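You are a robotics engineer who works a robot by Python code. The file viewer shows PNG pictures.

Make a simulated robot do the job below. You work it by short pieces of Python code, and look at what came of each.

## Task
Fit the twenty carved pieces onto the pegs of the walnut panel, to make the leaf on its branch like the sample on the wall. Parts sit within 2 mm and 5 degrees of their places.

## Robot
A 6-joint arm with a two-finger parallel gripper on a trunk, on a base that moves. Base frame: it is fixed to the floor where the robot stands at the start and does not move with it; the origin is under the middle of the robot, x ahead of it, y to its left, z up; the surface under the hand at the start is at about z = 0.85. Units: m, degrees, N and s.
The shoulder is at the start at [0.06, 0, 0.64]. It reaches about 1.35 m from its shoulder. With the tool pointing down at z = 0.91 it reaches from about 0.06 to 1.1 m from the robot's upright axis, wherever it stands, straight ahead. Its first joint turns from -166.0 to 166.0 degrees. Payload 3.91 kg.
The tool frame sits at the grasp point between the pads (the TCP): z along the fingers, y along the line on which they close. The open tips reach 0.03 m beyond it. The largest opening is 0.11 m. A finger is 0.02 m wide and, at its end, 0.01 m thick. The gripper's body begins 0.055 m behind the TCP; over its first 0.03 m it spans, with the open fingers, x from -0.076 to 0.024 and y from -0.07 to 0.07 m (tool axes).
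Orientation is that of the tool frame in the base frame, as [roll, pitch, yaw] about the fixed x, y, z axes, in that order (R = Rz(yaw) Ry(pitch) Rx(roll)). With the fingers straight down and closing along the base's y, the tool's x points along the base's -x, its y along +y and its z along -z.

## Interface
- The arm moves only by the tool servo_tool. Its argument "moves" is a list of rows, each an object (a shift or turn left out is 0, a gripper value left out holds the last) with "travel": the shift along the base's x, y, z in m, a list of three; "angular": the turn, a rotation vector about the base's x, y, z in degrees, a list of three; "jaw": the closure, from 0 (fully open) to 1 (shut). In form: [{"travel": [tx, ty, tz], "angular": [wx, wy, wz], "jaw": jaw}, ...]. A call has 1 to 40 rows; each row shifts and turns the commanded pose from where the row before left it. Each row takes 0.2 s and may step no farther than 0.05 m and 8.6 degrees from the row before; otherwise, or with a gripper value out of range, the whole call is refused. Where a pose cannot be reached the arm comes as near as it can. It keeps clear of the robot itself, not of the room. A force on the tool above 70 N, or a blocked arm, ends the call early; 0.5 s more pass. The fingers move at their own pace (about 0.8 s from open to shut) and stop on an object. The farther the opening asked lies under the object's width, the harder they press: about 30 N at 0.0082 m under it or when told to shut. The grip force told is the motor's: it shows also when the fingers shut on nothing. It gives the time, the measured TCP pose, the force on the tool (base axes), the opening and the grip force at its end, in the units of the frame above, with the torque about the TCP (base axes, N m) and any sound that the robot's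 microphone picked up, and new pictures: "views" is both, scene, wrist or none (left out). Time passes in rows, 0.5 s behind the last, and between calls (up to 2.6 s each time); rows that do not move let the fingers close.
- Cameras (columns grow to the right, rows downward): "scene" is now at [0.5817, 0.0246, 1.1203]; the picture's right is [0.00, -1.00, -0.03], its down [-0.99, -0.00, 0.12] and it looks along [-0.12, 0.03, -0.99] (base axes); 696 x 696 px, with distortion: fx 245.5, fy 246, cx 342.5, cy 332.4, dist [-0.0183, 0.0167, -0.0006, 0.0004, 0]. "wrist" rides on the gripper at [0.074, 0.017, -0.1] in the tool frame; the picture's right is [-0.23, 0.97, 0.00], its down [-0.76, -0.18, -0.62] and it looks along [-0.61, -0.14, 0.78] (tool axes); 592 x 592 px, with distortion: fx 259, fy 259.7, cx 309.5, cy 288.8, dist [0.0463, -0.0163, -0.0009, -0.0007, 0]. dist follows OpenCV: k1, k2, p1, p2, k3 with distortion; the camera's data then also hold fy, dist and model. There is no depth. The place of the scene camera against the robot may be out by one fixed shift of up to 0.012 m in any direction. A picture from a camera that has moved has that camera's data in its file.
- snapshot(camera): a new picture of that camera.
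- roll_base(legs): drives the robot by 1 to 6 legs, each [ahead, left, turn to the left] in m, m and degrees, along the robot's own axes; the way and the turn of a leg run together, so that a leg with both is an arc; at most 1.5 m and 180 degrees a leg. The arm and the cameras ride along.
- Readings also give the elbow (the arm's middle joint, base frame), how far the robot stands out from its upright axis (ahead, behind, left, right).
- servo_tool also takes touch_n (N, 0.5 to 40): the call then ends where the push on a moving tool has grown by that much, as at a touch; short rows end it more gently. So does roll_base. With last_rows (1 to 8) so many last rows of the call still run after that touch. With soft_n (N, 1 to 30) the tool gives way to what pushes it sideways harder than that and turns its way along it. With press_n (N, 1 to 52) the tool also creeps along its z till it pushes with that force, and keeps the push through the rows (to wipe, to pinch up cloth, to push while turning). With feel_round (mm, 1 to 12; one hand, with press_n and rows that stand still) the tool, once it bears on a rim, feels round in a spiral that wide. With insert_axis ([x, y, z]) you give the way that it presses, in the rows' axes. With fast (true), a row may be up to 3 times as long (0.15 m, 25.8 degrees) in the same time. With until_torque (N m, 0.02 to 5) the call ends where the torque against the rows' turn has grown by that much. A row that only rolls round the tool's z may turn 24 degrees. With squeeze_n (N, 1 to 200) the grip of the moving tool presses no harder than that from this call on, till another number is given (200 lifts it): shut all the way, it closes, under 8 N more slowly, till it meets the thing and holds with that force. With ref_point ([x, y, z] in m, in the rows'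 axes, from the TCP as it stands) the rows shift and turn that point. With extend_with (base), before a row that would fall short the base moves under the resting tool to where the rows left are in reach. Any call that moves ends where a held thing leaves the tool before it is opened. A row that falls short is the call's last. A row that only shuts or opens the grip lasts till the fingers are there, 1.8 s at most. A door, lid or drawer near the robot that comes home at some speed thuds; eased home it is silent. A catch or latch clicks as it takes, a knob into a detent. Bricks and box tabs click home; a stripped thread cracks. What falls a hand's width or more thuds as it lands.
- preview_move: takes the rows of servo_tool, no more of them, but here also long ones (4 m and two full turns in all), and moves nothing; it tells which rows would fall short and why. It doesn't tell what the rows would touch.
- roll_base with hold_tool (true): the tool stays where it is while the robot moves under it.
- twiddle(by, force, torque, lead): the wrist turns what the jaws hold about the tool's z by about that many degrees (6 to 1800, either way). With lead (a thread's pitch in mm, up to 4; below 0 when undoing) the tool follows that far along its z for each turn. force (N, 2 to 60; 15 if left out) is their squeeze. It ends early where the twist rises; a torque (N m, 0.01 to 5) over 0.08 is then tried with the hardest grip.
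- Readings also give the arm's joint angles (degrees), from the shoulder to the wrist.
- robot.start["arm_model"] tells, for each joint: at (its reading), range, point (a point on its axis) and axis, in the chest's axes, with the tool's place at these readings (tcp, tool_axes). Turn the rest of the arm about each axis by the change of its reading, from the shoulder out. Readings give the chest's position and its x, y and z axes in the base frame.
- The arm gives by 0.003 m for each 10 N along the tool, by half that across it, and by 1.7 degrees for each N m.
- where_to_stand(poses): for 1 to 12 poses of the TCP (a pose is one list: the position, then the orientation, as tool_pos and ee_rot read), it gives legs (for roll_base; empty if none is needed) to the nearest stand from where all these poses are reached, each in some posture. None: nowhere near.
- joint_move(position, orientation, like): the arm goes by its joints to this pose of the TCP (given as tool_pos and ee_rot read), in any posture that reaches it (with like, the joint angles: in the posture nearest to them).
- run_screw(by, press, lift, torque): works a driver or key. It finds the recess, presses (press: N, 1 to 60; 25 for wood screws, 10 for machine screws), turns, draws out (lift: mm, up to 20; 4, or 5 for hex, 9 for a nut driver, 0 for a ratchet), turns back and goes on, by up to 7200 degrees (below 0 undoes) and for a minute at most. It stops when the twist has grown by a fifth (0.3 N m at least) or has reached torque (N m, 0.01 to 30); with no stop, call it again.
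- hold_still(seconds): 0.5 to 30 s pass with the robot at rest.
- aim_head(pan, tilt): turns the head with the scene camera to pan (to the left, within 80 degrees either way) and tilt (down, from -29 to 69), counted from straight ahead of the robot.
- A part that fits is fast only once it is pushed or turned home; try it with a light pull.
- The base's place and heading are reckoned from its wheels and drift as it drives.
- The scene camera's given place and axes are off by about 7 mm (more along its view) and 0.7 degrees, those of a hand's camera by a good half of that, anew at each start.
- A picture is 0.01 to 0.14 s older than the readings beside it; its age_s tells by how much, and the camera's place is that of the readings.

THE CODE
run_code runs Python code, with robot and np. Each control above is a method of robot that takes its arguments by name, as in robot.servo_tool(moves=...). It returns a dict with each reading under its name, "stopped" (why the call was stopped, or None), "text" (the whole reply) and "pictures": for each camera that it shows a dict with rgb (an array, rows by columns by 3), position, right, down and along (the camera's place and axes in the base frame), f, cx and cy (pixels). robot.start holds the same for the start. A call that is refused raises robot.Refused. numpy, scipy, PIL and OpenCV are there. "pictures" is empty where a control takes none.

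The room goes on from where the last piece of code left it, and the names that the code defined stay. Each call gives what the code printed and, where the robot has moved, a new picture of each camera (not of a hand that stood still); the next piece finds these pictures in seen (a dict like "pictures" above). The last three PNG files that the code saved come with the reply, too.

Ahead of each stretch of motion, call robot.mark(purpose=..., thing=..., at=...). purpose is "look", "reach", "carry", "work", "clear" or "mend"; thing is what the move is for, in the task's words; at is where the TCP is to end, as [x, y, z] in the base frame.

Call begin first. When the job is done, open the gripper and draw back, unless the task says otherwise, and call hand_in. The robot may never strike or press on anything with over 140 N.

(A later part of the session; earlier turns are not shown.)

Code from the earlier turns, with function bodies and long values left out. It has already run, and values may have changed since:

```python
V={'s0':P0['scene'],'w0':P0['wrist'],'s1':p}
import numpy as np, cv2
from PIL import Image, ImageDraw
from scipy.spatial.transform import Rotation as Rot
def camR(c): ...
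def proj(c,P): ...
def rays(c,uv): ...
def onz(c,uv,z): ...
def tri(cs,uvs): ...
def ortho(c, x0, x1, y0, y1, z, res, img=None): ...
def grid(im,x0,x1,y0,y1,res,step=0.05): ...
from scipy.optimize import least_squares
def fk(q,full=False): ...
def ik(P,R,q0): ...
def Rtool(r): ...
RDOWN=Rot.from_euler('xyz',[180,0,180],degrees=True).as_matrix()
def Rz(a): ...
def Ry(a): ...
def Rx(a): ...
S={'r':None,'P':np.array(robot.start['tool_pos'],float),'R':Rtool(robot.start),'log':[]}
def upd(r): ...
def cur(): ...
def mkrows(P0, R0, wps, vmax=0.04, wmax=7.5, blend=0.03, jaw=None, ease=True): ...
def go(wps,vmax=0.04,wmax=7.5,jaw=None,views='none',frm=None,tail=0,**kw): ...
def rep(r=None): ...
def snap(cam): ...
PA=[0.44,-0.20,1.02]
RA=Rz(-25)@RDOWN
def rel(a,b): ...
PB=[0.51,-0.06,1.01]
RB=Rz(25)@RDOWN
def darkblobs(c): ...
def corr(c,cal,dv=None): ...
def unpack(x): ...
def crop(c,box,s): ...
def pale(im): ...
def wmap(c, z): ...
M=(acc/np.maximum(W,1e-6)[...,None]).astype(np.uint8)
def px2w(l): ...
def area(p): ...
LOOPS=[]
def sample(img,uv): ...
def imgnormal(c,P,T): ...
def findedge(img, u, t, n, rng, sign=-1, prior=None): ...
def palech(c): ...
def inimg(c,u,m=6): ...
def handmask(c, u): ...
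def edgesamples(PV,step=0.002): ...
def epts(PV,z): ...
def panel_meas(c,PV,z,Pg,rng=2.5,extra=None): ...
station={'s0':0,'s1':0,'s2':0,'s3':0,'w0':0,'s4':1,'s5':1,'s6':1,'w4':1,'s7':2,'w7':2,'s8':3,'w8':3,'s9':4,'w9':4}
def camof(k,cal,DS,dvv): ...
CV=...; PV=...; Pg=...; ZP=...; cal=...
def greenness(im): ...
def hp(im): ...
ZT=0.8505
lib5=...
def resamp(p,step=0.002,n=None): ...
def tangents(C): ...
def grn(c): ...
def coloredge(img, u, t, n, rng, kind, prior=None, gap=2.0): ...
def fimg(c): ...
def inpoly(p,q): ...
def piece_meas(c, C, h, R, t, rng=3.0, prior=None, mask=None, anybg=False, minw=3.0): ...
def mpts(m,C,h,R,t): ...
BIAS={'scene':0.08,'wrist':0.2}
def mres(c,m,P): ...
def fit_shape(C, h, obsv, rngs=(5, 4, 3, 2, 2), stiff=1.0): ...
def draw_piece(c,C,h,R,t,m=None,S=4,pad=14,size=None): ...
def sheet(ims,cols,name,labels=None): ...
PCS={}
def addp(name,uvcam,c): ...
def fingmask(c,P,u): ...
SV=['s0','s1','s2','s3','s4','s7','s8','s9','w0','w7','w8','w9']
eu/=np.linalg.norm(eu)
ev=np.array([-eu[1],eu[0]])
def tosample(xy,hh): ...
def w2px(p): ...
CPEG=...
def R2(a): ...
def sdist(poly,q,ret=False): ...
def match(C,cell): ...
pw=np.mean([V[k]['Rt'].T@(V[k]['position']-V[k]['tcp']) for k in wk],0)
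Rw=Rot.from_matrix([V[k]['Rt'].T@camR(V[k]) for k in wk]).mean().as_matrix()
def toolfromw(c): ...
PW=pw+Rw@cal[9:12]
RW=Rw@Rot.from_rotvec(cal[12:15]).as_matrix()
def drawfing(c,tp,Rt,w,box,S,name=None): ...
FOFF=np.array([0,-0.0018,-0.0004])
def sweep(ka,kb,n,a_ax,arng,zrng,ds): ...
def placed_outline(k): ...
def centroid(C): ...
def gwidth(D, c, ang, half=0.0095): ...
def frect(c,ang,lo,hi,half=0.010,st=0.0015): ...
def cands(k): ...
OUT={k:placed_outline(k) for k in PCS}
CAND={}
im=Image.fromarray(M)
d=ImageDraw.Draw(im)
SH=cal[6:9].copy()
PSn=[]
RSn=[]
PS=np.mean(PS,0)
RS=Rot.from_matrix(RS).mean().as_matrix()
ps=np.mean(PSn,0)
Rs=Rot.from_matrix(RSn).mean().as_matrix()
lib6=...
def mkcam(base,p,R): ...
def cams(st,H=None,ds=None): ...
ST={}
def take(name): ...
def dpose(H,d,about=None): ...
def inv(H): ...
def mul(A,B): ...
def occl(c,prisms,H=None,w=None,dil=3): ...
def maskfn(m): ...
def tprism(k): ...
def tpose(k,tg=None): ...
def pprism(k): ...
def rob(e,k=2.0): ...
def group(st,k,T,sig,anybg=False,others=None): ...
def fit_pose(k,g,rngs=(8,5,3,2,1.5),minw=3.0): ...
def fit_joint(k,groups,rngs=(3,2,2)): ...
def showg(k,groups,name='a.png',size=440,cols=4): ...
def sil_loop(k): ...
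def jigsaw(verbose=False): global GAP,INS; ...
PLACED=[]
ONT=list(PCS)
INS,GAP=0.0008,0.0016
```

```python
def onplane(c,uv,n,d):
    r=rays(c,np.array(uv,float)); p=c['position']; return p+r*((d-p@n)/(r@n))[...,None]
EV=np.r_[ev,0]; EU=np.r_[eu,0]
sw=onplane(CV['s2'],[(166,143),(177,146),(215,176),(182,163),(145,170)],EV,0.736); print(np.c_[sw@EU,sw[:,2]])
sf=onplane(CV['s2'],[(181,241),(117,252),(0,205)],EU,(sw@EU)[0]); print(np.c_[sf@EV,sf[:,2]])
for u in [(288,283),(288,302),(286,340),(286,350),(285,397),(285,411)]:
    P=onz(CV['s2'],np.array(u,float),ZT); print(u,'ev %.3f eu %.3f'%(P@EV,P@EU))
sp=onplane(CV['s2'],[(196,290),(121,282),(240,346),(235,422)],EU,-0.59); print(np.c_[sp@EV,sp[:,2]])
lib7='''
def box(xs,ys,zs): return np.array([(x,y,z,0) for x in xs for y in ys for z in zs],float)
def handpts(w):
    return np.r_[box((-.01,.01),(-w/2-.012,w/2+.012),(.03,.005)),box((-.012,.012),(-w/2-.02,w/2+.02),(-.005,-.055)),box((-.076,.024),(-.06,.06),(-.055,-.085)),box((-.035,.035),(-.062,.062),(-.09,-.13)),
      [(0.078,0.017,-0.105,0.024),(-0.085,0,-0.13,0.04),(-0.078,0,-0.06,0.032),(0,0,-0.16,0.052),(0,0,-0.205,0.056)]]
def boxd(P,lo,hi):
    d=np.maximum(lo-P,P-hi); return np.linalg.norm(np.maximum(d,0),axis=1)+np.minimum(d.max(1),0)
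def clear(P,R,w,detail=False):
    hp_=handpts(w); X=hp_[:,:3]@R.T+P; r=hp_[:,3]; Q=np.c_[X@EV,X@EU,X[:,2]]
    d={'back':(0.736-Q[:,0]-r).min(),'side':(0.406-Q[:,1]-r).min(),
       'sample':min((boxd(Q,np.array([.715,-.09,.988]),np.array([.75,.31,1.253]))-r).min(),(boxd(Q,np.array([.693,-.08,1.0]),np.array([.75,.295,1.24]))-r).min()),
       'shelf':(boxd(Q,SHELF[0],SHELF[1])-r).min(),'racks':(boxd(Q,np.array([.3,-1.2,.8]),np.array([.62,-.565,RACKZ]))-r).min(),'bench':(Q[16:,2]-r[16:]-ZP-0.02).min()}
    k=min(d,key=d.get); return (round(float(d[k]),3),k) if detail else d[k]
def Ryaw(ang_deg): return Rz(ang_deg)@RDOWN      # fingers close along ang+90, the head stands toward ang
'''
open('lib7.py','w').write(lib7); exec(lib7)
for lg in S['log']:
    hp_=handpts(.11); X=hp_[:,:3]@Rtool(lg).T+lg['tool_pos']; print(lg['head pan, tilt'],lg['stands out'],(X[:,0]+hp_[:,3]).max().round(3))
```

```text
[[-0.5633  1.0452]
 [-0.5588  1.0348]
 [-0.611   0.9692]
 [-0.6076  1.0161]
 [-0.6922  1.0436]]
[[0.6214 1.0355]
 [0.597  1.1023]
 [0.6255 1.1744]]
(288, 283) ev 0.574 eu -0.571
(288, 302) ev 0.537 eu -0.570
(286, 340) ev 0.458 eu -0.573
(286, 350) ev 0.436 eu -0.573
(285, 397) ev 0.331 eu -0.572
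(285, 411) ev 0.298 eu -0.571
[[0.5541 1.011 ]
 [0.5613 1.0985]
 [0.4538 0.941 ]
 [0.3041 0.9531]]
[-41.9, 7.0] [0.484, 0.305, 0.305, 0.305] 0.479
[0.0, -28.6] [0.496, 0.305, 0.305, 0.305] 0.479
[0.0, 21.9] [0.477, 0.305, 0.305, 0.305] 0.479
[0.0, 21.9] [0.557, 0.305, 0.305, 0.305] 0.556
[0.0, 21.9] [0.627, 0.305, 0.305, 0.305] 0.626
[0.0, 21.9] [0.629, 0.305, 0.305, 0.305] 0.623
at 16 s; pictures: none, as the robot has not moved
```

```python
SHELF=(np.array([.59,-1.2,1.025]),np.array([.75,-.556,1.6])); RACKZ=1.03
exec(lib7.replace("(-0.085,0,-0.13,0.04)","(-0.085,0,-0.13,0.04),(-0.08,0.012,-0.11,0.04),(-0.08,-0.012,-0.11,0.04)"))
def rectuv(v0,v1,u0,u1): return np.array([ev*v0+eu*u0,ev*v0+eu*u1,ev*v1+eu*u1,ev*v1+eu*u0])
FIXED=[rectuv(.3715,.640,-.0705,.328),rectuv(.478,.538,-.083,-.07),rectuv(.64,.653,-.028,.024),rectuv(.64,.653,.232,.286),rectuv(.359,.372,-.028,.024),rectuv(.359,.372,.232,.286),rectuv(.476,.538,.328,.341)]
def tableout(k): p=PCS[k]; return (np.c_[p['C'],0*p['h']]@p['R'].T+p['t'])[:,:2]
def cands2(k,placed,high=()):
    # grips in the piece's own frame
    p=PCS[k]; C=p['C']; D=resamp(C,0.0005); _,ND=tangents(D); cen=centroid(C); out=[]; tg=p['tg']; Rt_=R2(tg[2]); O={j:placed_outline(j)[::2] for j in placed}
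    for ang in np.radians(np.arange(0,180,1.5)):
        n=np.array([np.cos(ang),np.sin(ang)]); t=np.array([-n[1],n[0]])
        for s in np.arange(-0.024,0.0241,0.0015):
            c=cen+t*s; g=gwidth(D,c,ang)
            if g is None: continue
            hi,lo,A1,A2=g; w=hi-lo
            if w>0.095 or w<0.012: continue
            ov=min(A1[1],A2[1])-max(A1[0],A2[0]); span=max(A1[1]-A1[0],A2[1]-A2[0]); skew=np.degrees(np.arctan2(max(-ov,0),w))
            if skew>8 or span<0.004: continue
            g2=gwidth(D,c,ang,0.0125); wedge=max(g2[0]-hi,lo-g2[1])/0.003
            if wedge>0.7: continue
            c=c+n*(hi+lo)/2; cw=Rt_@c+tg[:2]; aw=ang+tg[2]
            F1=frect(cw,aw,w/2,w/2+0.012,st=0.002); F2=frect(cw,aw,-w/2-0.012,-w/2,st=0.002); F=np.r_[F1,F2]
            nb={j:d for j in O if np.linalg.norm(O[j]-cw,axis=1).min()<w/2+0.025 for d in [sdist(O[j],F).min()] if d<0.004}
            if any(d<0.0012 and j not in high for j,d in nb.items()): continue
            pd=np.minimum(sdist(F1[::2],Pg[:,:2]),sdist(F2[::2],Pg[:,:2]))-0.0025; pd[list(CPEG[k])]=1
            for j in placed: pd[list(CPEG[j])]=1
            near=min([d for j,d in nb.items() if j not in high]+[0.004])
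            cost=(s/0.012)**2+(skew/4)**2+2*np.exp(-span/0.006)+1.0*np.exp(-max(ov,0)/0.003)+(wedge/0.4)**2+np.clip((0.0025-pd.min())/0.002,0,1)*0.9+(w>0.05)*1.0+(0.004-near)/0.004
            out.append(dict(c=c,ang=ang,w=w,s=s,ov=ov,span=span,skew=skew,wedge=wedge,peg=pd.min(),nb=nb,cost=cost))
    return sorted(out,key=lambda g:g['cost'])
def grasp_T(g,flip,pitch,tip):
    # tool pose in the piece's frame; tip = height of the lowest fingertip corner over the piece's bottom
    R=Ryaw(np.degrees(g['ang'])-90+180*flip)@Ry(pitch); z=R[:,2]
    low=0.010*abs(np.sin(np.radians(pitch))); mid=np.r_[g['c'],tip+low]-z*0.003*(pitch!=0); mid[2]=tip+low+0.003*(pitch!=0)*abs(z[2]); 
    return mid-z*(0.03-0.003*(pitch!=0))-R@FOFF,R
def yawof(R): return np.degrees(np.arctan2(R[1,1],R[0,1]))-90
def j7(P,R):
    Wc=P-R[:,2]*0.205; az=np.degrees(np.arctan2(Wc[1],Wc[0]-0.06)); return (az-yawof(R)+180)%360-180
def fingerclear(k,g,opening,ont):
    p=PCS[k]; a=np.arctan2(p['R'][1,0],p['R'][0,0]); c=R2(a)@g['c']+p['t'][:2]; aw=g['ang']+a
    F=np.r_[frect(c,aw,g['w']/2,opening/2+0.0115),frect(c,aw,-opening/2-0.0115,-g['w']/2)]
    return min([sdist(tableout(j)[::2],F).min() for j in ont if j!=k and np.linalg.norm(PCS[j]['t'][:2]-c)<0.16]+[sdist(f,F).min() for f in FIXED])
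ORDER=['L3','L4','L7','L6','L1','L11','L10','L9','L2','L5','L8','B2','B6','B5','B7','B3','B1','B4','R1','R2']
HIGH={'L4':('L3',),'L6':('L7',),'L9':('L10','L7'),'L2':('L1','L3'),'R2':('R1',)}
def plan(k,placed,ont,pitches=(0,-10,10,-20,20,-30,30),n=25,show=1):
    p=PCS[k]; out=[]
    for g in cands2(k,placed,HIGH.get(k,()))[:n]:
        fc=fingerclear(k,g,g['w']+0.012,ont)
        for flip in(0,1):
            for pit in pitches:
                G=grasp_T(g,flip,pit,0.003); A=mul((p['t'],p['R']),G); B=mul(tpose(k),G)
                ca=clear(*A,g['w']+.012,True); cb=min(clear(*B,g['w'],True),clear(B[0]+[0,0,.03],B[1],g['w'],True)); ca=min(ca,clear(A[0]+[0,0,.055],A[1],g['w']+.012,True)); ja,jb=j7(*A),j7(*B)
                cost=g['cost']+abs(pit)/(4 if k in HIGH else 12)+max(0.016-ca[0],0)/0.003+max(0.016-cb[0],0)/0.003+(max(abs(ja),abs(jb))>163)*50+abs(ja-jb)/300+max(0.003-fc,0)/0.001
                out.append(dict(g,flip=flip,pitch=pit,tot=cost,ca=ca,cb=cb,ja=ja,jb=jb,fc=fc,ya=yawof(A[1]),yb=yawof(B[1])))
    out.sort(key=lambda g:g['tot'])
    for g in out[:show]: print('%s tot %.1f ang %d w %.0f s %.0f ov %.0f span %.0f wedge %.2f peg %.1f nb %s | pitch %d yaw %d>%d j7 %d>%d'%(k,g['tot'],np.degrees(g['ang']+p['tg'][2])%180,g['w']*1e3,g['s']*1e3,g['ov']*1e3,g['span']*1e3,g['wedge'],g['peg']*1e3,{j:round(float(d)*1e3,1) for j,d in g['nb'].items()},g['pitch'],g['ya'],g['yb'],g['ja'],g['jb']),g['ca'],g['cb'],'fc %.0f'%(g['fc']*1e3))
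    return out[0] if out else None
PLAN={}
for i,k in enumerate(ORDER): PLAN[k]=plan(k,ORDER[:i],ORDER[i:])
```

```text
L3 tot 2.9 ang 42 w 26 s 6 ov 11 span 18 wedge 0.20 peg -2.9 nb {} | pitch -10 yaw -12>-227 j7 21>-156 (0.016, 'sample') (0.055, 'bench') fc 21
L4 tot 0.7 ang 59 w 30 s -4 ov 4 span 13 wedge 0.00 peg 2.8 nb {'L3': -11.7} | pitch 0 yaw 0>-30 j7 22>5 (0.023, 'bench') (0.041, 'bench') fc 10
L7 tot 0.5 ang 163 w 34 s -4 ov 7 span 17 wedge 0.00 peg 3.2 nb {} | pitch 0 yaw -93>-106 j7 114>74 (0.023, 'bench') (0.041, 'bench') fc 10
L6 tot 0.4 ang 163 w 32 s 2 ov 7 span 18 wedge 0.04 peg 28.8 nb {'L7': -11.1} | pitch 0 yaw -4>-106 j7 15>76 (0.023, 'bench') (0.041, 'bench') fc 4
L1 tot 0.6 ang 59 w 24 s -6 ov 7 span 18 wedge 0.07 peg 2.6 nb {} | pitch 0 yaw -22>-30 j7 50>14 (0.023, 'bench') (0.016, 'sample') fc 43
L11 tot 6.1 ang 107 w 33 s 8 ov 1 span 19 wedge 0.22 peg 3.4 nb {} | pitch 10 yaw -172>17 j7 -149>-31 (0.006, 'shelf') (0.027, 'bench') fc 10
L10 tot 1.5 ang 126 w 24 s -4 ov 10 span 19 wedge 0.06 peg -2.4 nb {'L11': 3.8} | pitch 0 yaw -18>-143 j7 47>117 (0.021, 'back') (0.041, 'bench') fc 20
L9 tot 1.7 ang 110 w 26 s 2 ov 1 span 19 wedge 0.28 peg 69.1 nb {'L7': -10.5, 'L10': -11.4} | pitch 0 yaw -204>20 j7 -142>-47 (0.023, 'bench') (0.041, 'bench') fc 57
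L2 tot 0.6 ang 59 w 25 s 0 ov 18 span 19 wedge 0.04 peg 47.0 nb {'L3': -10.7, 'L1': -10.6} | pitch 0 yaw -178>-30 j7 -148>11 (0.02, 'back') (0.028, 'sample') fc 69
L5 tot 1.6 ang 3 w 43 s -1 ov 1 span 18 wedge 0.22 peg 78.6 nb {} | pitch 0 yaw -199>-86 j7 -112>59 (0.023, 'bench') (0.041, 'bench') fc 35
L8 tot 6.0 ang 26 w 33 s -3 ov 0 span 14 wedge 0.00 peg 186.7 nb {'L6': 2.8} | pitch 0 yaw -174>-63 j7 -143>25 (0.004, 'racks') (0.025, 'side') fc 18
B2 tot 1.7 ang 106 w 45 s -7 ov 3 span 13 wedge 0.03 peg 2.1 nb {} | pitch 0 yaw 48>-163 j7 -16>158 (0.023, 'bench') (0.041, 'bench') fc 46
B6 tot 9.6 ang 59 w 32 s 3 ov 4 span 18 wedge 0.00 peg -5.0 nb {} | pitch 0 yaw -267>-210 j7 -72>-152 (-0.008, 'back') (0.041, 'bench') fc 206
B5 tot 0.5 ang 154 w 20 s 0 ov 13 span 18 wedge 0.06 peg 10.1 nb {} | pitch 0 yaw 6>64 j7 36>-73 (0.023, 'bench') (0.041, 'bench') fc 83
B7 tot 0.8 ang 141 w 21 s 0 ov 10 span 18 wedge 0.06 peg 7.2 nb {'B5': 2.1} | pitch 0 yaw 16>51 j7 2>-60 (0.023, 'bench') (0.041, 'bench') fc 82
B3 tot 0.3 ang 38 w 21 s 0 ov 16 span 18 wedge 0.10 peg 19.1 nb {} | pitch 0 yaw 0>-51 j7 12>43 (0.023, 'bench') (0.022, 'sample') fc 7
B1 tot 9.7 ang 113 w 22 s -7 ov 12 span 19 wedge 0.20 peg 58.8 nb {} | pitch 10 yaw 84>-156 j7 -74>153 (-0.006, 'back') (0.027, 'bench') fc 45
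B4 tot 12.8 ang 27 w 22 s -1 ov 10 span 19 wedge 0.14 peg 146.5 nb {} | pitch 0 yaw -184>-242 j7 132>-130 (-0.019, 'side') (0.02, 'sample') fc 5
R1 tot 0.7 ang 53 w 20 s 0 ov 7 span 19 wedge 0.03 peg 11.9 nb {} | pitch 0 yaw -187>-36 j7 -132>34 (0.023, 'bench') (0.041, 'bench') fc 322
R2 tot 15.9 ang 54 w 26 s 2 ov 2 span 18 wedge 0.01 peg 1000.0 nb {'R1': -9.7} | pitch 0 yaw -268>-35 j7 -124>30 (-0.023, 'sample') (0.041, 'bench') fc 1
at 16 s; pictures: none, as the robot has not moved
```

```python
lib8='''
def loc_panel(st,held=None,rngs=(7,4,2,1.5),use_pieces=True,quiet=False):
    x=np.zeros(12); H0=st['H0']; sig=np.r_[[.0012]*3,[.004]*3,[.0003]*3,[.0008]*3]; placed=st['placed']
    P,T=epts(PV,ZP)
    free=np.ones(len(P),bool)
    for j in placed+st.get('cover',[]): free&=sdist(placed_outline(j)[::2],P[:,:2])>0.004
    for rng in rngs:
        H=dpose(H0,x); cs=cams(st,H,x[6:]); hp_=[]
        if held is not None: t,R=mul(H,held[1]); hp_=[(PCS[held[0]]['C'],PCS[held[0]]['h'],R,t)]
        tp_=[tprism(j) for j in st['ontable'] if held is None or j!=held[0]]; ME=[];MP=[]
        for ci,c in enumerate(cs):
            base=occl(c,hp_+tp_,H,st['open'],3+int(rng/2)); om={j:occl(c,[pprism(j)],dil=2) for j in placed}
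            cnt=sum(m.astype(np.uint8) for m in om.values()) if om else np.zeros_like(base,np.uint8)
            mk=maskfn(base|(cnt>0)); ME.append(panel_meas(c,PV,ZP,Pg,rng=rng,extra=lambda c,P,u:mk(c,P,u)&free))
            if use_pieces:
                for j in placed:
                    C,h,R,t=pprism(j)
                    if np.linalg.norm(t[:2]-c['position'][:2])>0.25: continue
                    m=piece_meas(c,C,h,R,t,min(rng,4),prior=rng*.8,mask=maskfn(base|(cnt-om[j]>0)),anybg=True); m=m[m[:,1]>0]
                    if len(m): MP.append((ci,m,mpts(m,C,h,R,t)))
        def f(x,parts=False):
            cs=cams(st,dpose(H0,x),x[6:]); o=[x/sig]; ee=[]
            for c,(idx,q,n) in zip(cs,ME):
                e=((proj(c,P[idx])-q)*n).sum(1)+BIAS[c['cam']] if len(idx) else np.zeros(0); ee.append(e); o.append(rob(e/(0.15+0.15*rng),1.5))
            for ci,m,Q in MP:
                e=mres(cs[ci],m,Q); o.append(rob(e/np.hypot(m[:,7]*1.5,0.8+0.15*rng),1.5))
            if MP: ee.append(np.concatenate([mres(cs[ci],m,Q) for ci,m,Q in MP]))
            return ee if parts else np.concatenate(o)
        s=least_squares(f,x,x_scale=1e-3,max_nfev=10); x=s.x
    st['H']=dpose(H0,x); st['ds']=x[6:]; st['ME']=ME; sd=np.sqrt(np.diag(np.linalg.inv(s.jac.T@s.jac)))
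    if not quiet: print('loc',st['name'],'d',(x[:6]*1e3).round(1),'sd',(sd[:3]*1e3).round(2),'ds',(x[6:9]*1e3).round(2),[(len(e),round(float(np.median(np.abs(e))),2)) for e in f(x,True) if len(e)])
    return st['H']
def path(A,B,zc=None,r=0.03,via=None,vmax=0.04,wmax=8.0,jaw=None,jaw_at=0.0,rot0=0.02,rot1=0.01,rotspan=(0,1)):
    P0,R0=A; P1,R1=B; pts=[P0]
    if zc is not None and zc>P0[2]+1e-4: pts.append(np.r_[P0[:2],zc])
    if via is not None: pts+=[np.array(v,float) for v in via]
    if zc is not None and zc>P1[2]+1e-4: pts.append(np.r_[P1[:2],zc])
    pts.append(P1); pts=np.array(pts,float); D=[pts[0]]
    for i in range(1,len(pts)-1):
        a,b,c=pts[i-1],pts[i],pts[i+1]; la,lc=np.linalg.norm(a-b),np.linalg.norm(c-b)
        ra=min(r,la*(0.6 if i==1 else 0.5)); rc=min(r*1.5,lc*(0.6 if i==len(pts)-2 else 0.5))
        p=b+(a-b)/la*ra; q=b+(c-b)/lc*rc; t=np.linspace(0,1,12)[:,None]; D+=list((1-t)**2*p+2*t*(1-t)*b+t*t*q)
    D=np.array(D+[pts[-1]]); s=np.r_[0,np.cumsum(np.linalg.norm(np.diff(D,axis=0),axis=1))]; L=max(s[-1],1e-6)
    ss=np.linspace(0,L,400); X=np.stack([np.interp(ss,s,D[:,k]) for k in range(3)],1)
    az=lambda P,R:np.degrees(np.arctan2(*((P-R[:,2]*0.205)[[1,0]]-[0,0.06])))
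    y0=yawof(R0); y1=y0+(az(P1,R1)-az(P0,R0))-(j7(P1,R1)-j7(P0,R0)); t0=Rz(-y0)@R0; t1=Rz(-y1)@R1; rv=Rot.from_matrix(t1@t0.T).as_rotvec()
    a0=min(rot0,L*.3); a1=L-min(rot1,L*.3); a0,a1=a0+(a1-a0)*rotspan[0],a0+(a1-a0)*rotspan[1]; u=np.clip((ss-a0)/(a1-a0),0,1); u=0.7*u+0.3*u*u*(3-2*u)
    ang=np.hypot(abs(y1-y0),np.degrees(np.linalg.norm(rv))); v=np.minimum(vmax,0.012+0.55*np.minimum(ss,L-ss)) if L>0.03 else np.full(400,vmax)
    dt=np.maximum(np.diff(ss)/v[1:],np.diff(u)*ang/wmax); tt=np.r_[0,np.cumsum(dt)]; N=max(int(np.ceil(tt[-1])),1); out=[]
    for t in np.linspace(0,tt[-1],N+1)[1:]:
        ui=np.interp(t,tt,u); si=np.interp(t,tt,ss)
        out.append((np.array([np.interp(t,tt,X[:,k]) for k in range(3)]),Rz(y0+(y1-y0)*ui)@Rot.from_rotvec(rv*ui).as_matrix()@t0,jaw if (jaw is not None and si>=jaw_at) else None))
    return out
def torows(A,poses):
    p,R=A; rows=[]
    for pn,Rn,j in poses:
        row={'travel':[float(v) for v in pn-p],'angular':[float(v) for v in np.degrees(Rot.from_matrix(Rn@R.T).as_rotvec())]}
        if j is not None: row['jaw']=float(np.clip(j,0,1))
        rows.append(row); p,R=pn,Rn
    return rows
def check(poses,w):
    cl=min(clear(P,R,w,True) for P,R,_ in poses); return cl,round(max(abs(j7(P,R)) for P,R,_ in poses))
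def safepath(A,B,w,need=0.014,**kw):
    need=min(need,clear(*A,w)-0.002,clear(*B,w)-0.002); best=None
    zc=kw.get('zc'); zm=zc if zc is not None else max(A[0][2],B[0][2])
    for back in(0,0.03,0.06,0.09,0.12,0.16):
        for span in[(0,1),(0,0.7),(0.3,1),(0.2,0.8)]:
            via=None
            if back:
                via=[np.r_[(A[0]*(1-f)+B[0]*f)[:2]-ev*back,zm] for f in(0.25,0.75)]
            ps_=path(A,B,via=via,rotspan=span,**kw); cl,j=check(ps_,w)
            if best is None or cl[0]>best[0][0]: best=(cl,j,ps_)
            if cl[0]>=need-1e-4: return ps_,cl,j
    raise RuntimeError('no clear path %s'%(best[:2],))
def run(poses,tail=0,**kw):
    rows=torows((S['P'],S['R']),poses)+[{'travel':[0,0,0]}]*tail
    if 'touch_n' not in kw and len(poses)>3:
        for i in range(0,len(rows),40):
            if i==0:
                tx=robot.preview_move(moves=rows[:40])['text']
                if 'every row is in reach' not in tx: raise RuntimeError(tx)
    while rows:
        n=40 if len(rows)<=40 else 30; r=upd(robot.servo_tool(moves=rows[:n],**kw)); rows=rows[n:]
        if r['stopped']: print('stopped:',r['stopped']); S['P'],S['R']=cur(); return r
    S['P'],S['R']=poses[-1][0].copy(),poses[-1][1].copy(); return r
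def jawfor(w): return float(np.clip(1-(w-WOFF)/0.11,0,1))
'''
open('lib8.py','w').write(lib8); exec(lib8); WOFF=0.0
r=robot.snapshot(camera='wrist'); print([k for k in r]); print(r['text'])
st=take('t0'); loc_panel(st); print(st['H'][0],toolfromw(CV['w9'])[0],S['P'],np.degrees(Rot.from_matrix(st['H'][1]@S['R'].T).as_rotvec()))
print(np.degrees(Rot.from_matrix(toolfromw(CV['w9'])[1]@S['R'].T).as_rotvec()))
for i,c in [('7',(PA,RA)),('8',(PB,RB))]:
    H=toolfromw(CV['w'+i]); print((H[0]-c[0])*1e3,np.degrees(Rot.from_matrix(H[1]@c[1].T).as_rotvec()))
print(st['w']['position'],V['w9']['position'],st['s']['position'],V['s9']['position'])
```

```text
['stopped', 'text', 'taken', 'pictures']
taken
loc t0 d [-0.1  0.3 -0.3 -1.7 -4.   1.7] sd [0.17 0.15 0.23] ds [-0.21 -0.08 -0.04] [(754, 0.04), (128, 0.05)]
[0.5282 0.1288 1.0291] [0.5282 0.1288 1.029 ] [0.53 0.13 1.03] [-0.311  -0.1894 -0.0712]
[-0.3286 -0.1883 -0.0665]
[-0.2461 -1.111   0.0854] [ 0.0472 -0.0912 -0.1934]
[-2.1388 -0.1802  0.4632] [-0.4403  0.1421 -0.3967]
[0.469  0.0835 1.1296] [0.469  0.0835 1.1296] [0.5723 0.1799 1.0479] [0.5723 0.1799 1.0479]
at 16 s; pictures: none, as the robot has not moved
```

```python
lib9='''
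NAME={'L':'leaf piece','B':'branch piece','R':'red bud piece'}
def thing(k): return 'carved '+NAME[k[0]]
def tip_for(k,g):
    h=np.median(PCS[k]['h'])
    if k in HIGH: return h-HIGHG
    return 0.003 if g['peg']>0.0015 else 0.0082
def up(H,dz): return H[0]+[0,0,dz],H[1]
def cmd_for(st,H):
    # the commanded pose that brings the hand, seen at st['H'], to H
    return st['cmd'][0]+H[0]-st['H'][0],H[1]@st['H'][1].T@st['cmd'][1]
def reach(k,g=None,hov=0.055,extra=0.012,zc=None):
    g=g or PLAN[k]; p=PCS[k]; G=grasp_T(g,g['flip'],g['pitch'],tip_for(k,g)); A=up(mul((p['t'],p['R']),G),hov); op=g['w']+extra; g['op']=op
    zc=zc or max(A[0][2]+0.012,ZP+0.03+0.045)
    ps_,cl,j=safepath((S['P'],S['R']),A,op,zc=zc,jaw=jawfor(op),jaw_at=0.03); print('reach',k,len(ps_),'rows',cl,j)
    robot.mark(purpose='reach',thing=thing(k),at=[float(v) for v in A[0]-[0,0,hov]])
    run(ps_); return look_table(k)
def look_table(k,tag='_h'):
    p=PCS[k]; st=take(k+tag); gr=group(st,k,(p['t'],p['R']),[.004,.004,.001,.005,.005,.05]); T=fit_pose(k,gr)
    print('seen off by',((T[0]-p['t'])*1e3).round(1),np.degrees(Rot.from_matrix(T[1]@p['R'].T).as_rotvec()).round(2),gr['e'],[len(m) for m in gr['Ms']])
    e=fit_joint(k,p['groups']+[gr],rngs=(5,3,2,2)); print('shape res %.2f'%e,'h',(np.percentile(p['h'],[0,50,100])*1e3).round(1)); jigsaw([k]); st['gr']=gr; showg(k,[gr],size=600)
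    return st
def regrip_plan(k,g):
    # the same grip on the refined outline
    best=None; tg=PCS[k]['tg']
    for c in cands2(k,PLACED,HIGH.get(k,())):
        da=abs((np.degrees(c['ang']-g['ang'])+90)%180-90); dc=np.linalg.norm(c['c']-g['c'])
        if da<12 and dc<0.008:
            sc=c['cost']+da/20+dc/0.02
            if best is None or sc<best[0]: best=(sc,c)
    c=best[1]; n=dict(g); n.update(c)
    if abs(c['ang']-g['ang'])>np.pi/2: n['flip']=1-g['flip']
    print('grip w %.1f s %.0f ov %.0f span %.0f wedge %.2f peg %.1f'%(n['w']*1e3,n['s']*1e3,n['ov']*1e3,n['span']*1e3,n['wedge'],n['peg']*1e3),{j:round(float(d)*1e3,1) for j,d in n['nb'].items()},'fc %.1f'%(fingerclear(k,n,n['op'],ONT)*1e3))
    return n
def grasp(k,st,tip=None,replan=True):
    if replan: PLAN[k]=regrip_plan(k,PLAN[k])
    g=PLAN[k]; g['tip']=tip or tip_for(k,g); G=grasp_T(g,g['flip'],g['pitch'],g['tip']); A=mul(st['gr']['T'],G); Cm=cmd_for(st,A)
    robot.mark(purpose='reach',thing=thing(k),at=[float(v) for v in Cm[0]])
    ps_=path((S['P'],S['R']),Cm,via=[Cm[0]+[0,0,0.025]],vmax=0.022,rot0=0,rot1=0.025,rotspan=(0,0.7))
    ps_+=[(Cm[0],Cm[1],None),(Cm[0],Cm[1],1.0)]; run(ps_); rep()
    return look_held(k,G)
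def look_held(k,G,tag='_g'):
    p=PCS[k]; st=take(k+tag); T=mul(st['H'],inv(G)); gr=group(st,k,T,[.003,.003,.0015,.012,.012,.08]); fit_pose(k,gr)
    e=fit_joint(k,p['groups']+[gr],rngs=(3,2)); jigsaw([k]); T1=gr['T']; st['gr']=gr
    p['G']=mul(inv(st['H']),T1); d=mul(G,p['G'])
    print('in hand: off plan',(st['H'][1].T@(T1[0]-T[0])*1e3).round(1),np.degrees(Rot.from_matrix(st['H'][1].T@T1[1]@T[1].T@st['H'][1]).as_rotvec()).round(2),'z',T1[0][2].round(4),'tilt',np.degrees(T1[1][:2,2]).round(2),gr['e'],[len(m) for m in gr['Ms']],'res %.2f'%e)
    print('fingertips over the bottom (mm)',tipheights(k,st['open']).round(1),'h %.1f'%(np.median(p['h'])*1e3)); showg(k,[gr],size=600); return st
def tipheights(k,w):
    Gi=inv(PCS[k]['G']); q=np.array([(x,y*(w/2+.001),0.03) for y in(1,-1) for x in(-.01,.01)])+FOFF; return (q@Gi[1].T+Gi[0])[:,2]*1e3
'''
open('lib9.py','w').write(lib9); exec(lib9); HIGHG=0.004
st=reach('L7'); rep()
```

```text
reach L7 20 rows (0.037, 'back') 115
seen off by [-0.2 -0.8 -0.3] [ 0.11 -0.04  0.  ] [0.35, 0.49] [101, 73]
shape res 0.09 h [11.5 13.5 13.9]
L7 moved [-0.07 -0.15  0.39] sd [0.05 0.14 0.14] res 0.16 h 13.5
inset 0.80 gap 1.51
t 21.2 pos [0.6423, 0.2302, 0.9404] rot [-179.9, 0.2, 87.1] F [0.1, 0.5, 0.9] T [0.01, -0.01, 0.0] w 0.0459 g 0.0 stop None
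at 21 s; pictures: scene, wrist, a.png
```

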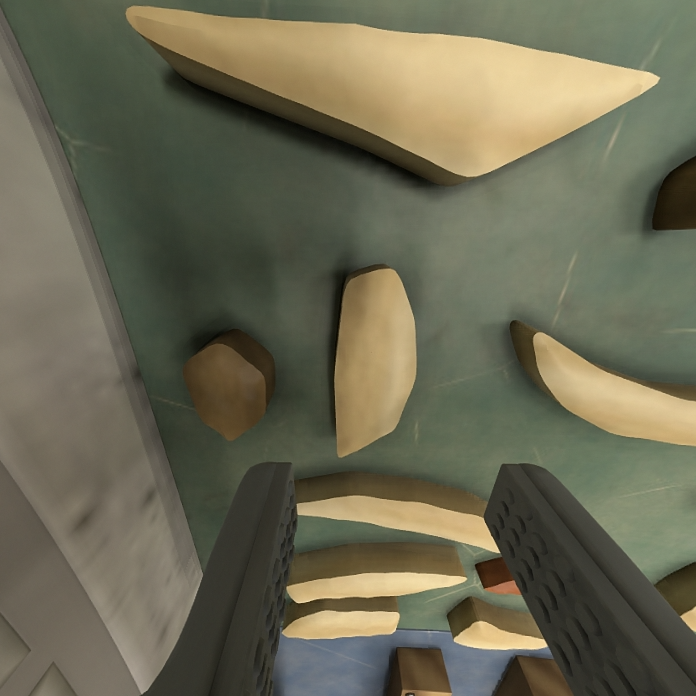

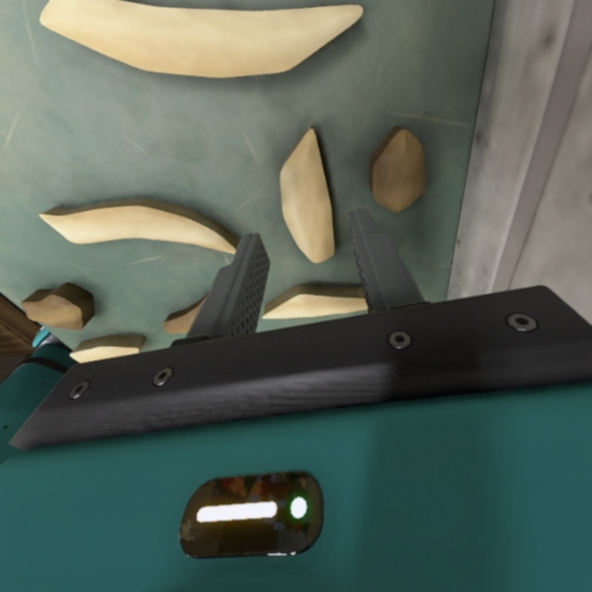

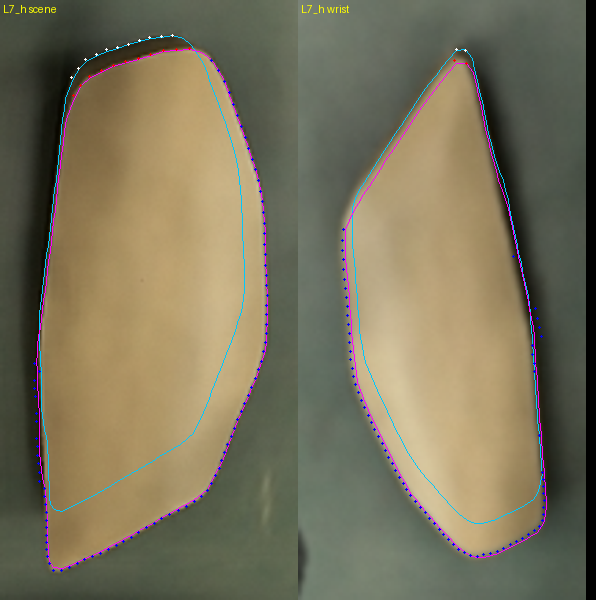

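```python
lib5=lib5.replace("if kind=='sil': sc=np.clip((grn(co)-grn(ci))/0.06,0,1.3)*(grn(co)>0.0)*(grn(ci)<0.012)*np.minimum(g,12)",
 "if kind=='sil': sc=np.clip((grn(co)-grn(ci))/0.06,0,1.3)*(grn(co)>0.0)*(grn(ci)<0.012)*np.minimum(g,12)\n    elif kind=='top': sc=np.clip((grn(co)-grn(ci))/0.04,0,1)*(grn(co)>-0.045)*(grn(ci)<-0.015)*g")
lib5=lib5.replace("(1,(wall>minw)&vis(ut,Tp),ut,tt,nt,'rim'),(2,(wall<0.3)&(tn>-1.3)&vis(ut,Tp)&~inpoly(ub,ut+nt*1.5),ut,tt,nt,sil)","(1,(wall>minw)&vis(ut,Tp),ut,tt,nt,'rim'),(2,(wall<=minw)&(tn>-1.3)&vis(ut,Tp)&((wall>0)|~inpoly(ub,ut+nt*1.5)),ut,tt,nt,'any' if anybg else 'top')")
lib5=lib5.replace("FAR=[0.0,0.0012]","FAR=[0.0005,0.0001]").replace("        out.append(np.c_[i,np.full(len(i),kind)","        if kind==2: sg=np.hypot(sg,0.25*np.clip(wall[i],0,3))\n        out.append(np.c_[i,np.full(len(i),kind)")
open('lib5.py','w').write(lib5); exec(lib5)
print(fit_joint('L7',PCS['L7']['groups'],rngs=(3,2,2))); jigsaw(['L7']); showg('L7',[st['gr']],'b.png',size=600)
st2=grasp('L7',st)
```

```text
0.09638019382879692
L7 moved [-0.11 -0.08  0.02] sd [0.05 0.13 0.14] res 0.13 h 13.3
inset 0.80 gap 1.49
grip w 33.7 s -4 ov 6 span 16 wedge 0.00 peg 3.1 {} fc 10.3
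t 23.0 pos [0.6422, 0.2301, 0.8815] rot [-179.9, 0.2, 87.1] F [-0.2, 0.4, 0.6] T [0.02, -0.03, 0.01] w 0.0326 g 29.9 stop None
L7 moved [-0.05 -0.04  0.08] sd [0.05 0.13 0.14] res 0.13 h 13.4
inset 0.80 gap 1.48
in hand: off plan [ 0.9  1.  -1.4] [-1.07 -0.05  0.17] z 0.8503 tilt [-1.04  0.29] [0.27, 0.44] [51, 73] res 0.10
fingertips over the bottom (mm) [1.4 1.4 2.  2. ] h 13.4
at 23 s; pictures: scene, wrist, b.png, a.png
```

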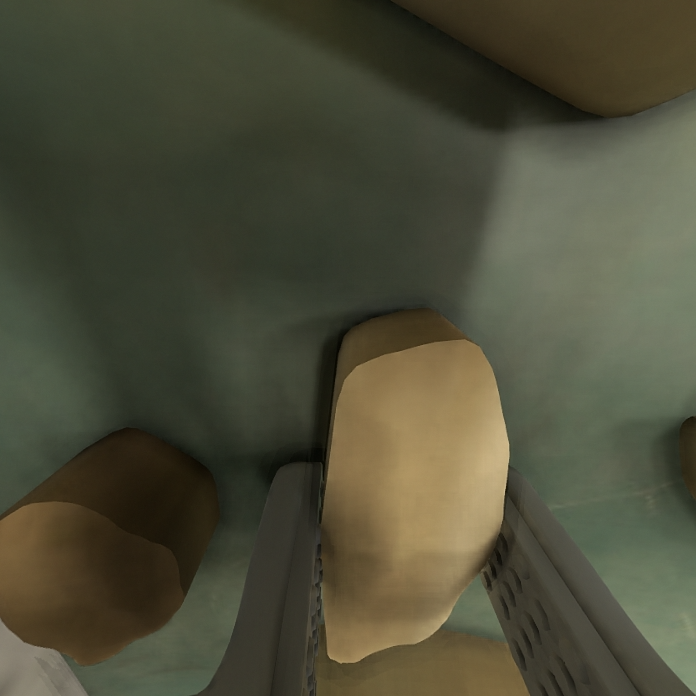

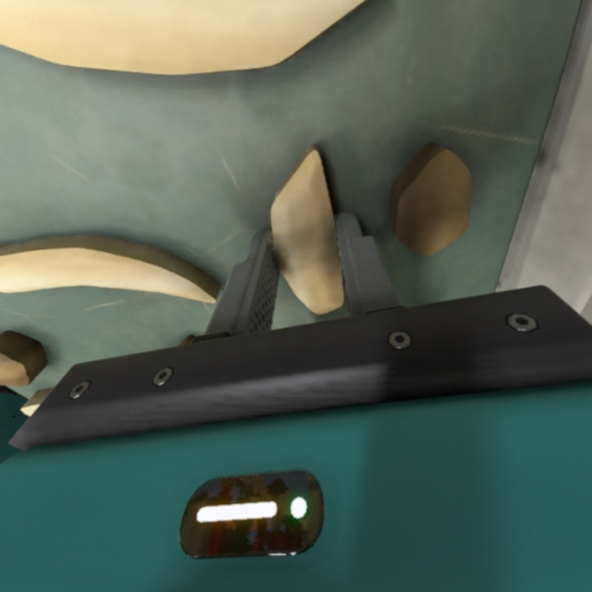

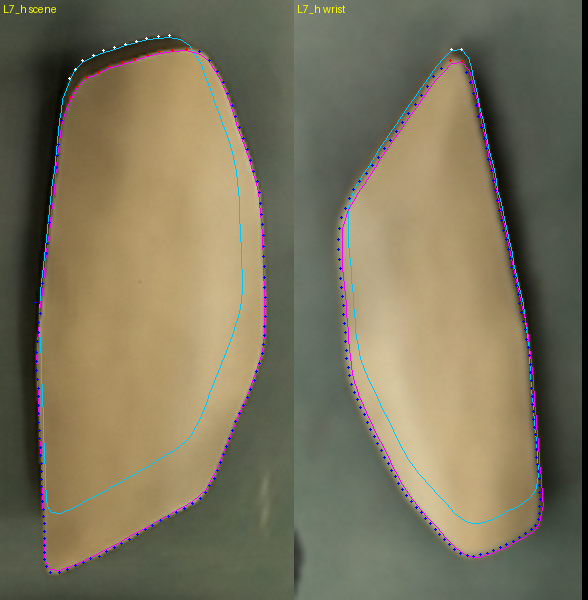

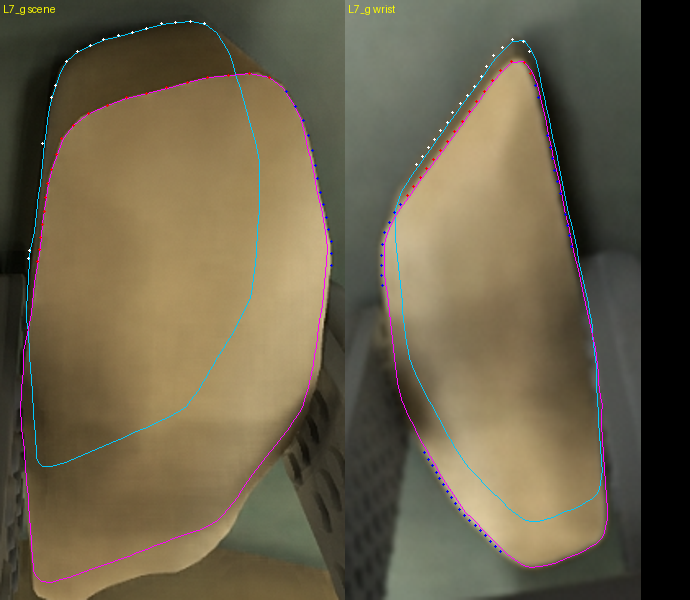

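```python
for nm in ['L7_h','L7_g']:
    s_=ST[nm]; print(nm,'H0-cmd',((s_['H0'][0]-s_['cmd'][0])*1e3).round(1),np.degrees(Rot.from_matrix(s_['H0'][1]@s_['cmd'][1].T).as_rotvec()).round(2),'reading-cmd',((s_['s']['tcp']-s_['cmd'][0])*1e3).round(1))
P_,T_=epts(PV,ZP)
for k in ['w0','w7','w8','s7','s8']:
    c=CV[k]; out=[]
    for gam in (1.0,1.6,2.2):
        c2=dict(c); c2['rgb']=(((c['rgb']/255.)**gam)*255/(0.5**(gam-1))).astype(np.float32)
        idx,q,n=panel_meas(c,PV,ZP,Pg,rng=1.5); t=np.c_[-n[:,1],n[:,0]]
        off,stg=findedge(palech(c2),q,t,n,1.0); e=((proj(c,P_[idx])-q)*n).sum(1)-off; out.append(round(float(np.median(e[stg>0])),3))
    print(k,out)
```

```text
L7_h H0-cmd [ 0.1 -0.8  1.9] [-0.13  0.01  0.1 ] reading-cmd [-0.4 -1.6  2.3]
L7_g H0-cmd [ 0.2 -1.7  0.4] [-0.25  0.01  0.1 ] reading-cmd [-0.4 -1.9  0.3]
w0 [-0.193, -0.083, 0.011]
w7 [-0.204, -0.097, 0.003]
w8 [-0.192, -0.091, 0.002]
s7 [-0.084, -0.03, 0.014]
s8 [-0.075, -0.023, 0.024]
at 23 s; pictures: none, as the robot has not moved
```

```python
lib5=lib5.replace("""    off=s[j]+0.25*np.clip(0.5*(a-cc)/np.minimum(a-2*b+cc,-1e-9),-1,1)
    return off,np.where(sc[i,j]>0.5,b,0)""","""    stg=np.where(sc[i,j]>0.5,b,0)
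    gl=ndi.gaussian_filter1d((np.maximum(pr,0)/255)**2.2,2.4,axis=1,order=1); dv_=gl[i,j]; dv_=dv_/np.maximum(np.linalg.norm(dv_,axis=1,keepdims=True),1e-12); gl=(gl*dv_[:,None,:]).sum(2)
    j2=np.clip(np.where(np.abs(np.arange(len(s))[None]-j[:,None])<=4,gl,-1).argmax(1),1,len(s)-2); a,b,cc=gl[i,j2-1],gl[i,j2],gl[i,j2+1]
    off=s[j2]+0.25*np.clip(0.5*(a-cc)/np.minimum(a-2*b+cc,-1e-12),-1,1)
    return off,np.where(np.abs(j2-j)<4,stg,0)""")
open('lib5.py','w').write(lib5); exec(lib5)
lib9=lib9.replace("[.003,.003,.0015,.012,.012,.08]","[.003,.003,.0015,.006,.006,.08]"); exec(lib9)
gg=PCS['L7']['groups'][-1]; gg['sig'][3:5]=0.006
for k,p in PCS.items(): fit_joint(k,p['groups'],rngs=(2.5,2,2))
jigsaw(['L7']); print({k:round(p['jig'],2) for k,p in PCS.items()})
p=PCS['L7']; p['G']=mul(inv(ST['L7_g']['H']),gg['T']); g=PLAN['L7']; G0=inv(grasp_T(g,g['flip'],g['pitch'],0.003)); print((p['G'][0]-G0[0])*1e3,np.degrees(Rot.from_matrix(p['G'][1]@G0[1].T).as_rotvec()))
lib10='''
def hand_for(k,dz=0.0): return up(mul(tpose(k),inv(PCS[k]['G'])),dz)
def carry(k,hov=0.024,zc=None,via0=None):
    B=hand_for(k,hov); w=S['r']['grip_width']; zc=zc or hand_for(k,0.045)[0][2]
    ps_,cl,j=safepath((S['P'],S['R']),B,w,zc=zc,rot0=0.03,rot1=0.012); print('carry',k,len(ps_),'rows',cl,j)
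    robot.mark(purpose='carry',thing=thing(k),at=[float(v) for v in hand_for(k)[0]])
    if k in ONT: ONT.remove(k)
    run(ps_); rep(); return look_place(k,'_p',True)
def look_place(k,tag,refit=False,show=True):
    p=PCS[k]; st=take(k+tag); loc_panel(st,held=(k,p['G'])); T=mul(st['H'],p['G'])
    gr=group(st,k,T,[.0006,.0006,.0006,.004,.004,.01],anybg=True,others=[]); fit_pose(k,gr,rngs=(3,2,1.5)); T1=gr['T']; st['gr']=gr; tg=tpose(k)
    d=(T1[0]-T[0])*1e3; dr=np.degrees(Rot.from_matrix(T1[1]@T[1].T).as_rotvec())
    print(' piece in hand moved',d.round(2),dr.round(2),gr['e'],[len(m) for m in gr['Ms']])
    if refit: p['G']=mul(inv(st['H']),T1); T=T1
    st['err']=pegerr(k,T); print(' holes off pegs (mm)',st['err'].round(2).tolist(),'yaw %.2f'%np.degrees(Rot.from_matrix(T[1]@tg[1].T).as_rotvec()[2]))
    if show: showg(k,[gr],size=600)
    return st
def pegerr(k,T):
    Q=np.c_[Pg[list(CPEG[k]),:2],[ZP,ZP]]; Hl=(Q-tpose(k)[0])@tpose(k)[1]
    return (Hl@T[1].T+T[0]-Q)*1e3
def lower(k,st,dz=0.0095):
    Cm=cmd_for(st,hand_for(k,dz)); d=np.linalg.norm(Cm[0]-S['P'])
    ps_=path((S['P'],S['R']),Cm,via=[np.r_[Cm[0][:2],S['P'][2]-0.003]] if d>0.008 else None,r=0.004,vmax=0.007,rot0=0,rot1=0,rotspan=(0,0.5)); run(ps_)
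'''
open('lib10.py','w').write(lib10); exec(lib10)
st=carry('L7')
```

```text
L7 moved [ 0.07  0.01 -0.1 ] sd [0.05 0.12 0.13] res 0.10 h 13.5
inset 0.91 gap 1.73
{'L11': 0.54, 'L2': 0.22, 'L10': 0.21, 'B6': 0.21, 'L7': 0.1, 'L9': 0.16, 'L3': 0.09, 'L8': 0.54, 'L1': 0.11, 'L6': 0.11, 'L5': 0.19, 'B2': 0.11, 'L4': 0.08, 'B3': 0.11, 'B7': 0.13, 'B5': 0.13, 'B1': 0.14, 'B4': 0.14, 'R1': 0.39, 'R2': 1.17}
[ 0.9074  0.8634 -1.4088] [-0.1313  0.0225 -0.0697]
carry L7 17 rows (0.036, 'bench') 115
t 27.5 pos [0.4364, -0.2395, 0.9233] rot [-179.9, -0.2, 73.9] F [0.0, 0.5, 0.0] T [-0.01, -0.04, 0.03] w 0.0326 g 30.4 stop None
loc L7_p d [-0.1 -2.3  0.  -0.3  0.9  1.1] sd [0.05 0.05 0.05] ds [ 0.8  -0.59 -0.02] [(344, 0.07), (192, 0.1)]
 piece in hand moved [-0.04  0.58  0.19] [ 0.24 -0.2  -0.17] [0.31, 0.15] [56, 74]
 holes off pegs (mm) [[1.65, -2.59, 23.99], [1.4, -2.5, 23.7]] yaw -0.38
at 28 s; pictures: scene, wrist, a.png
```

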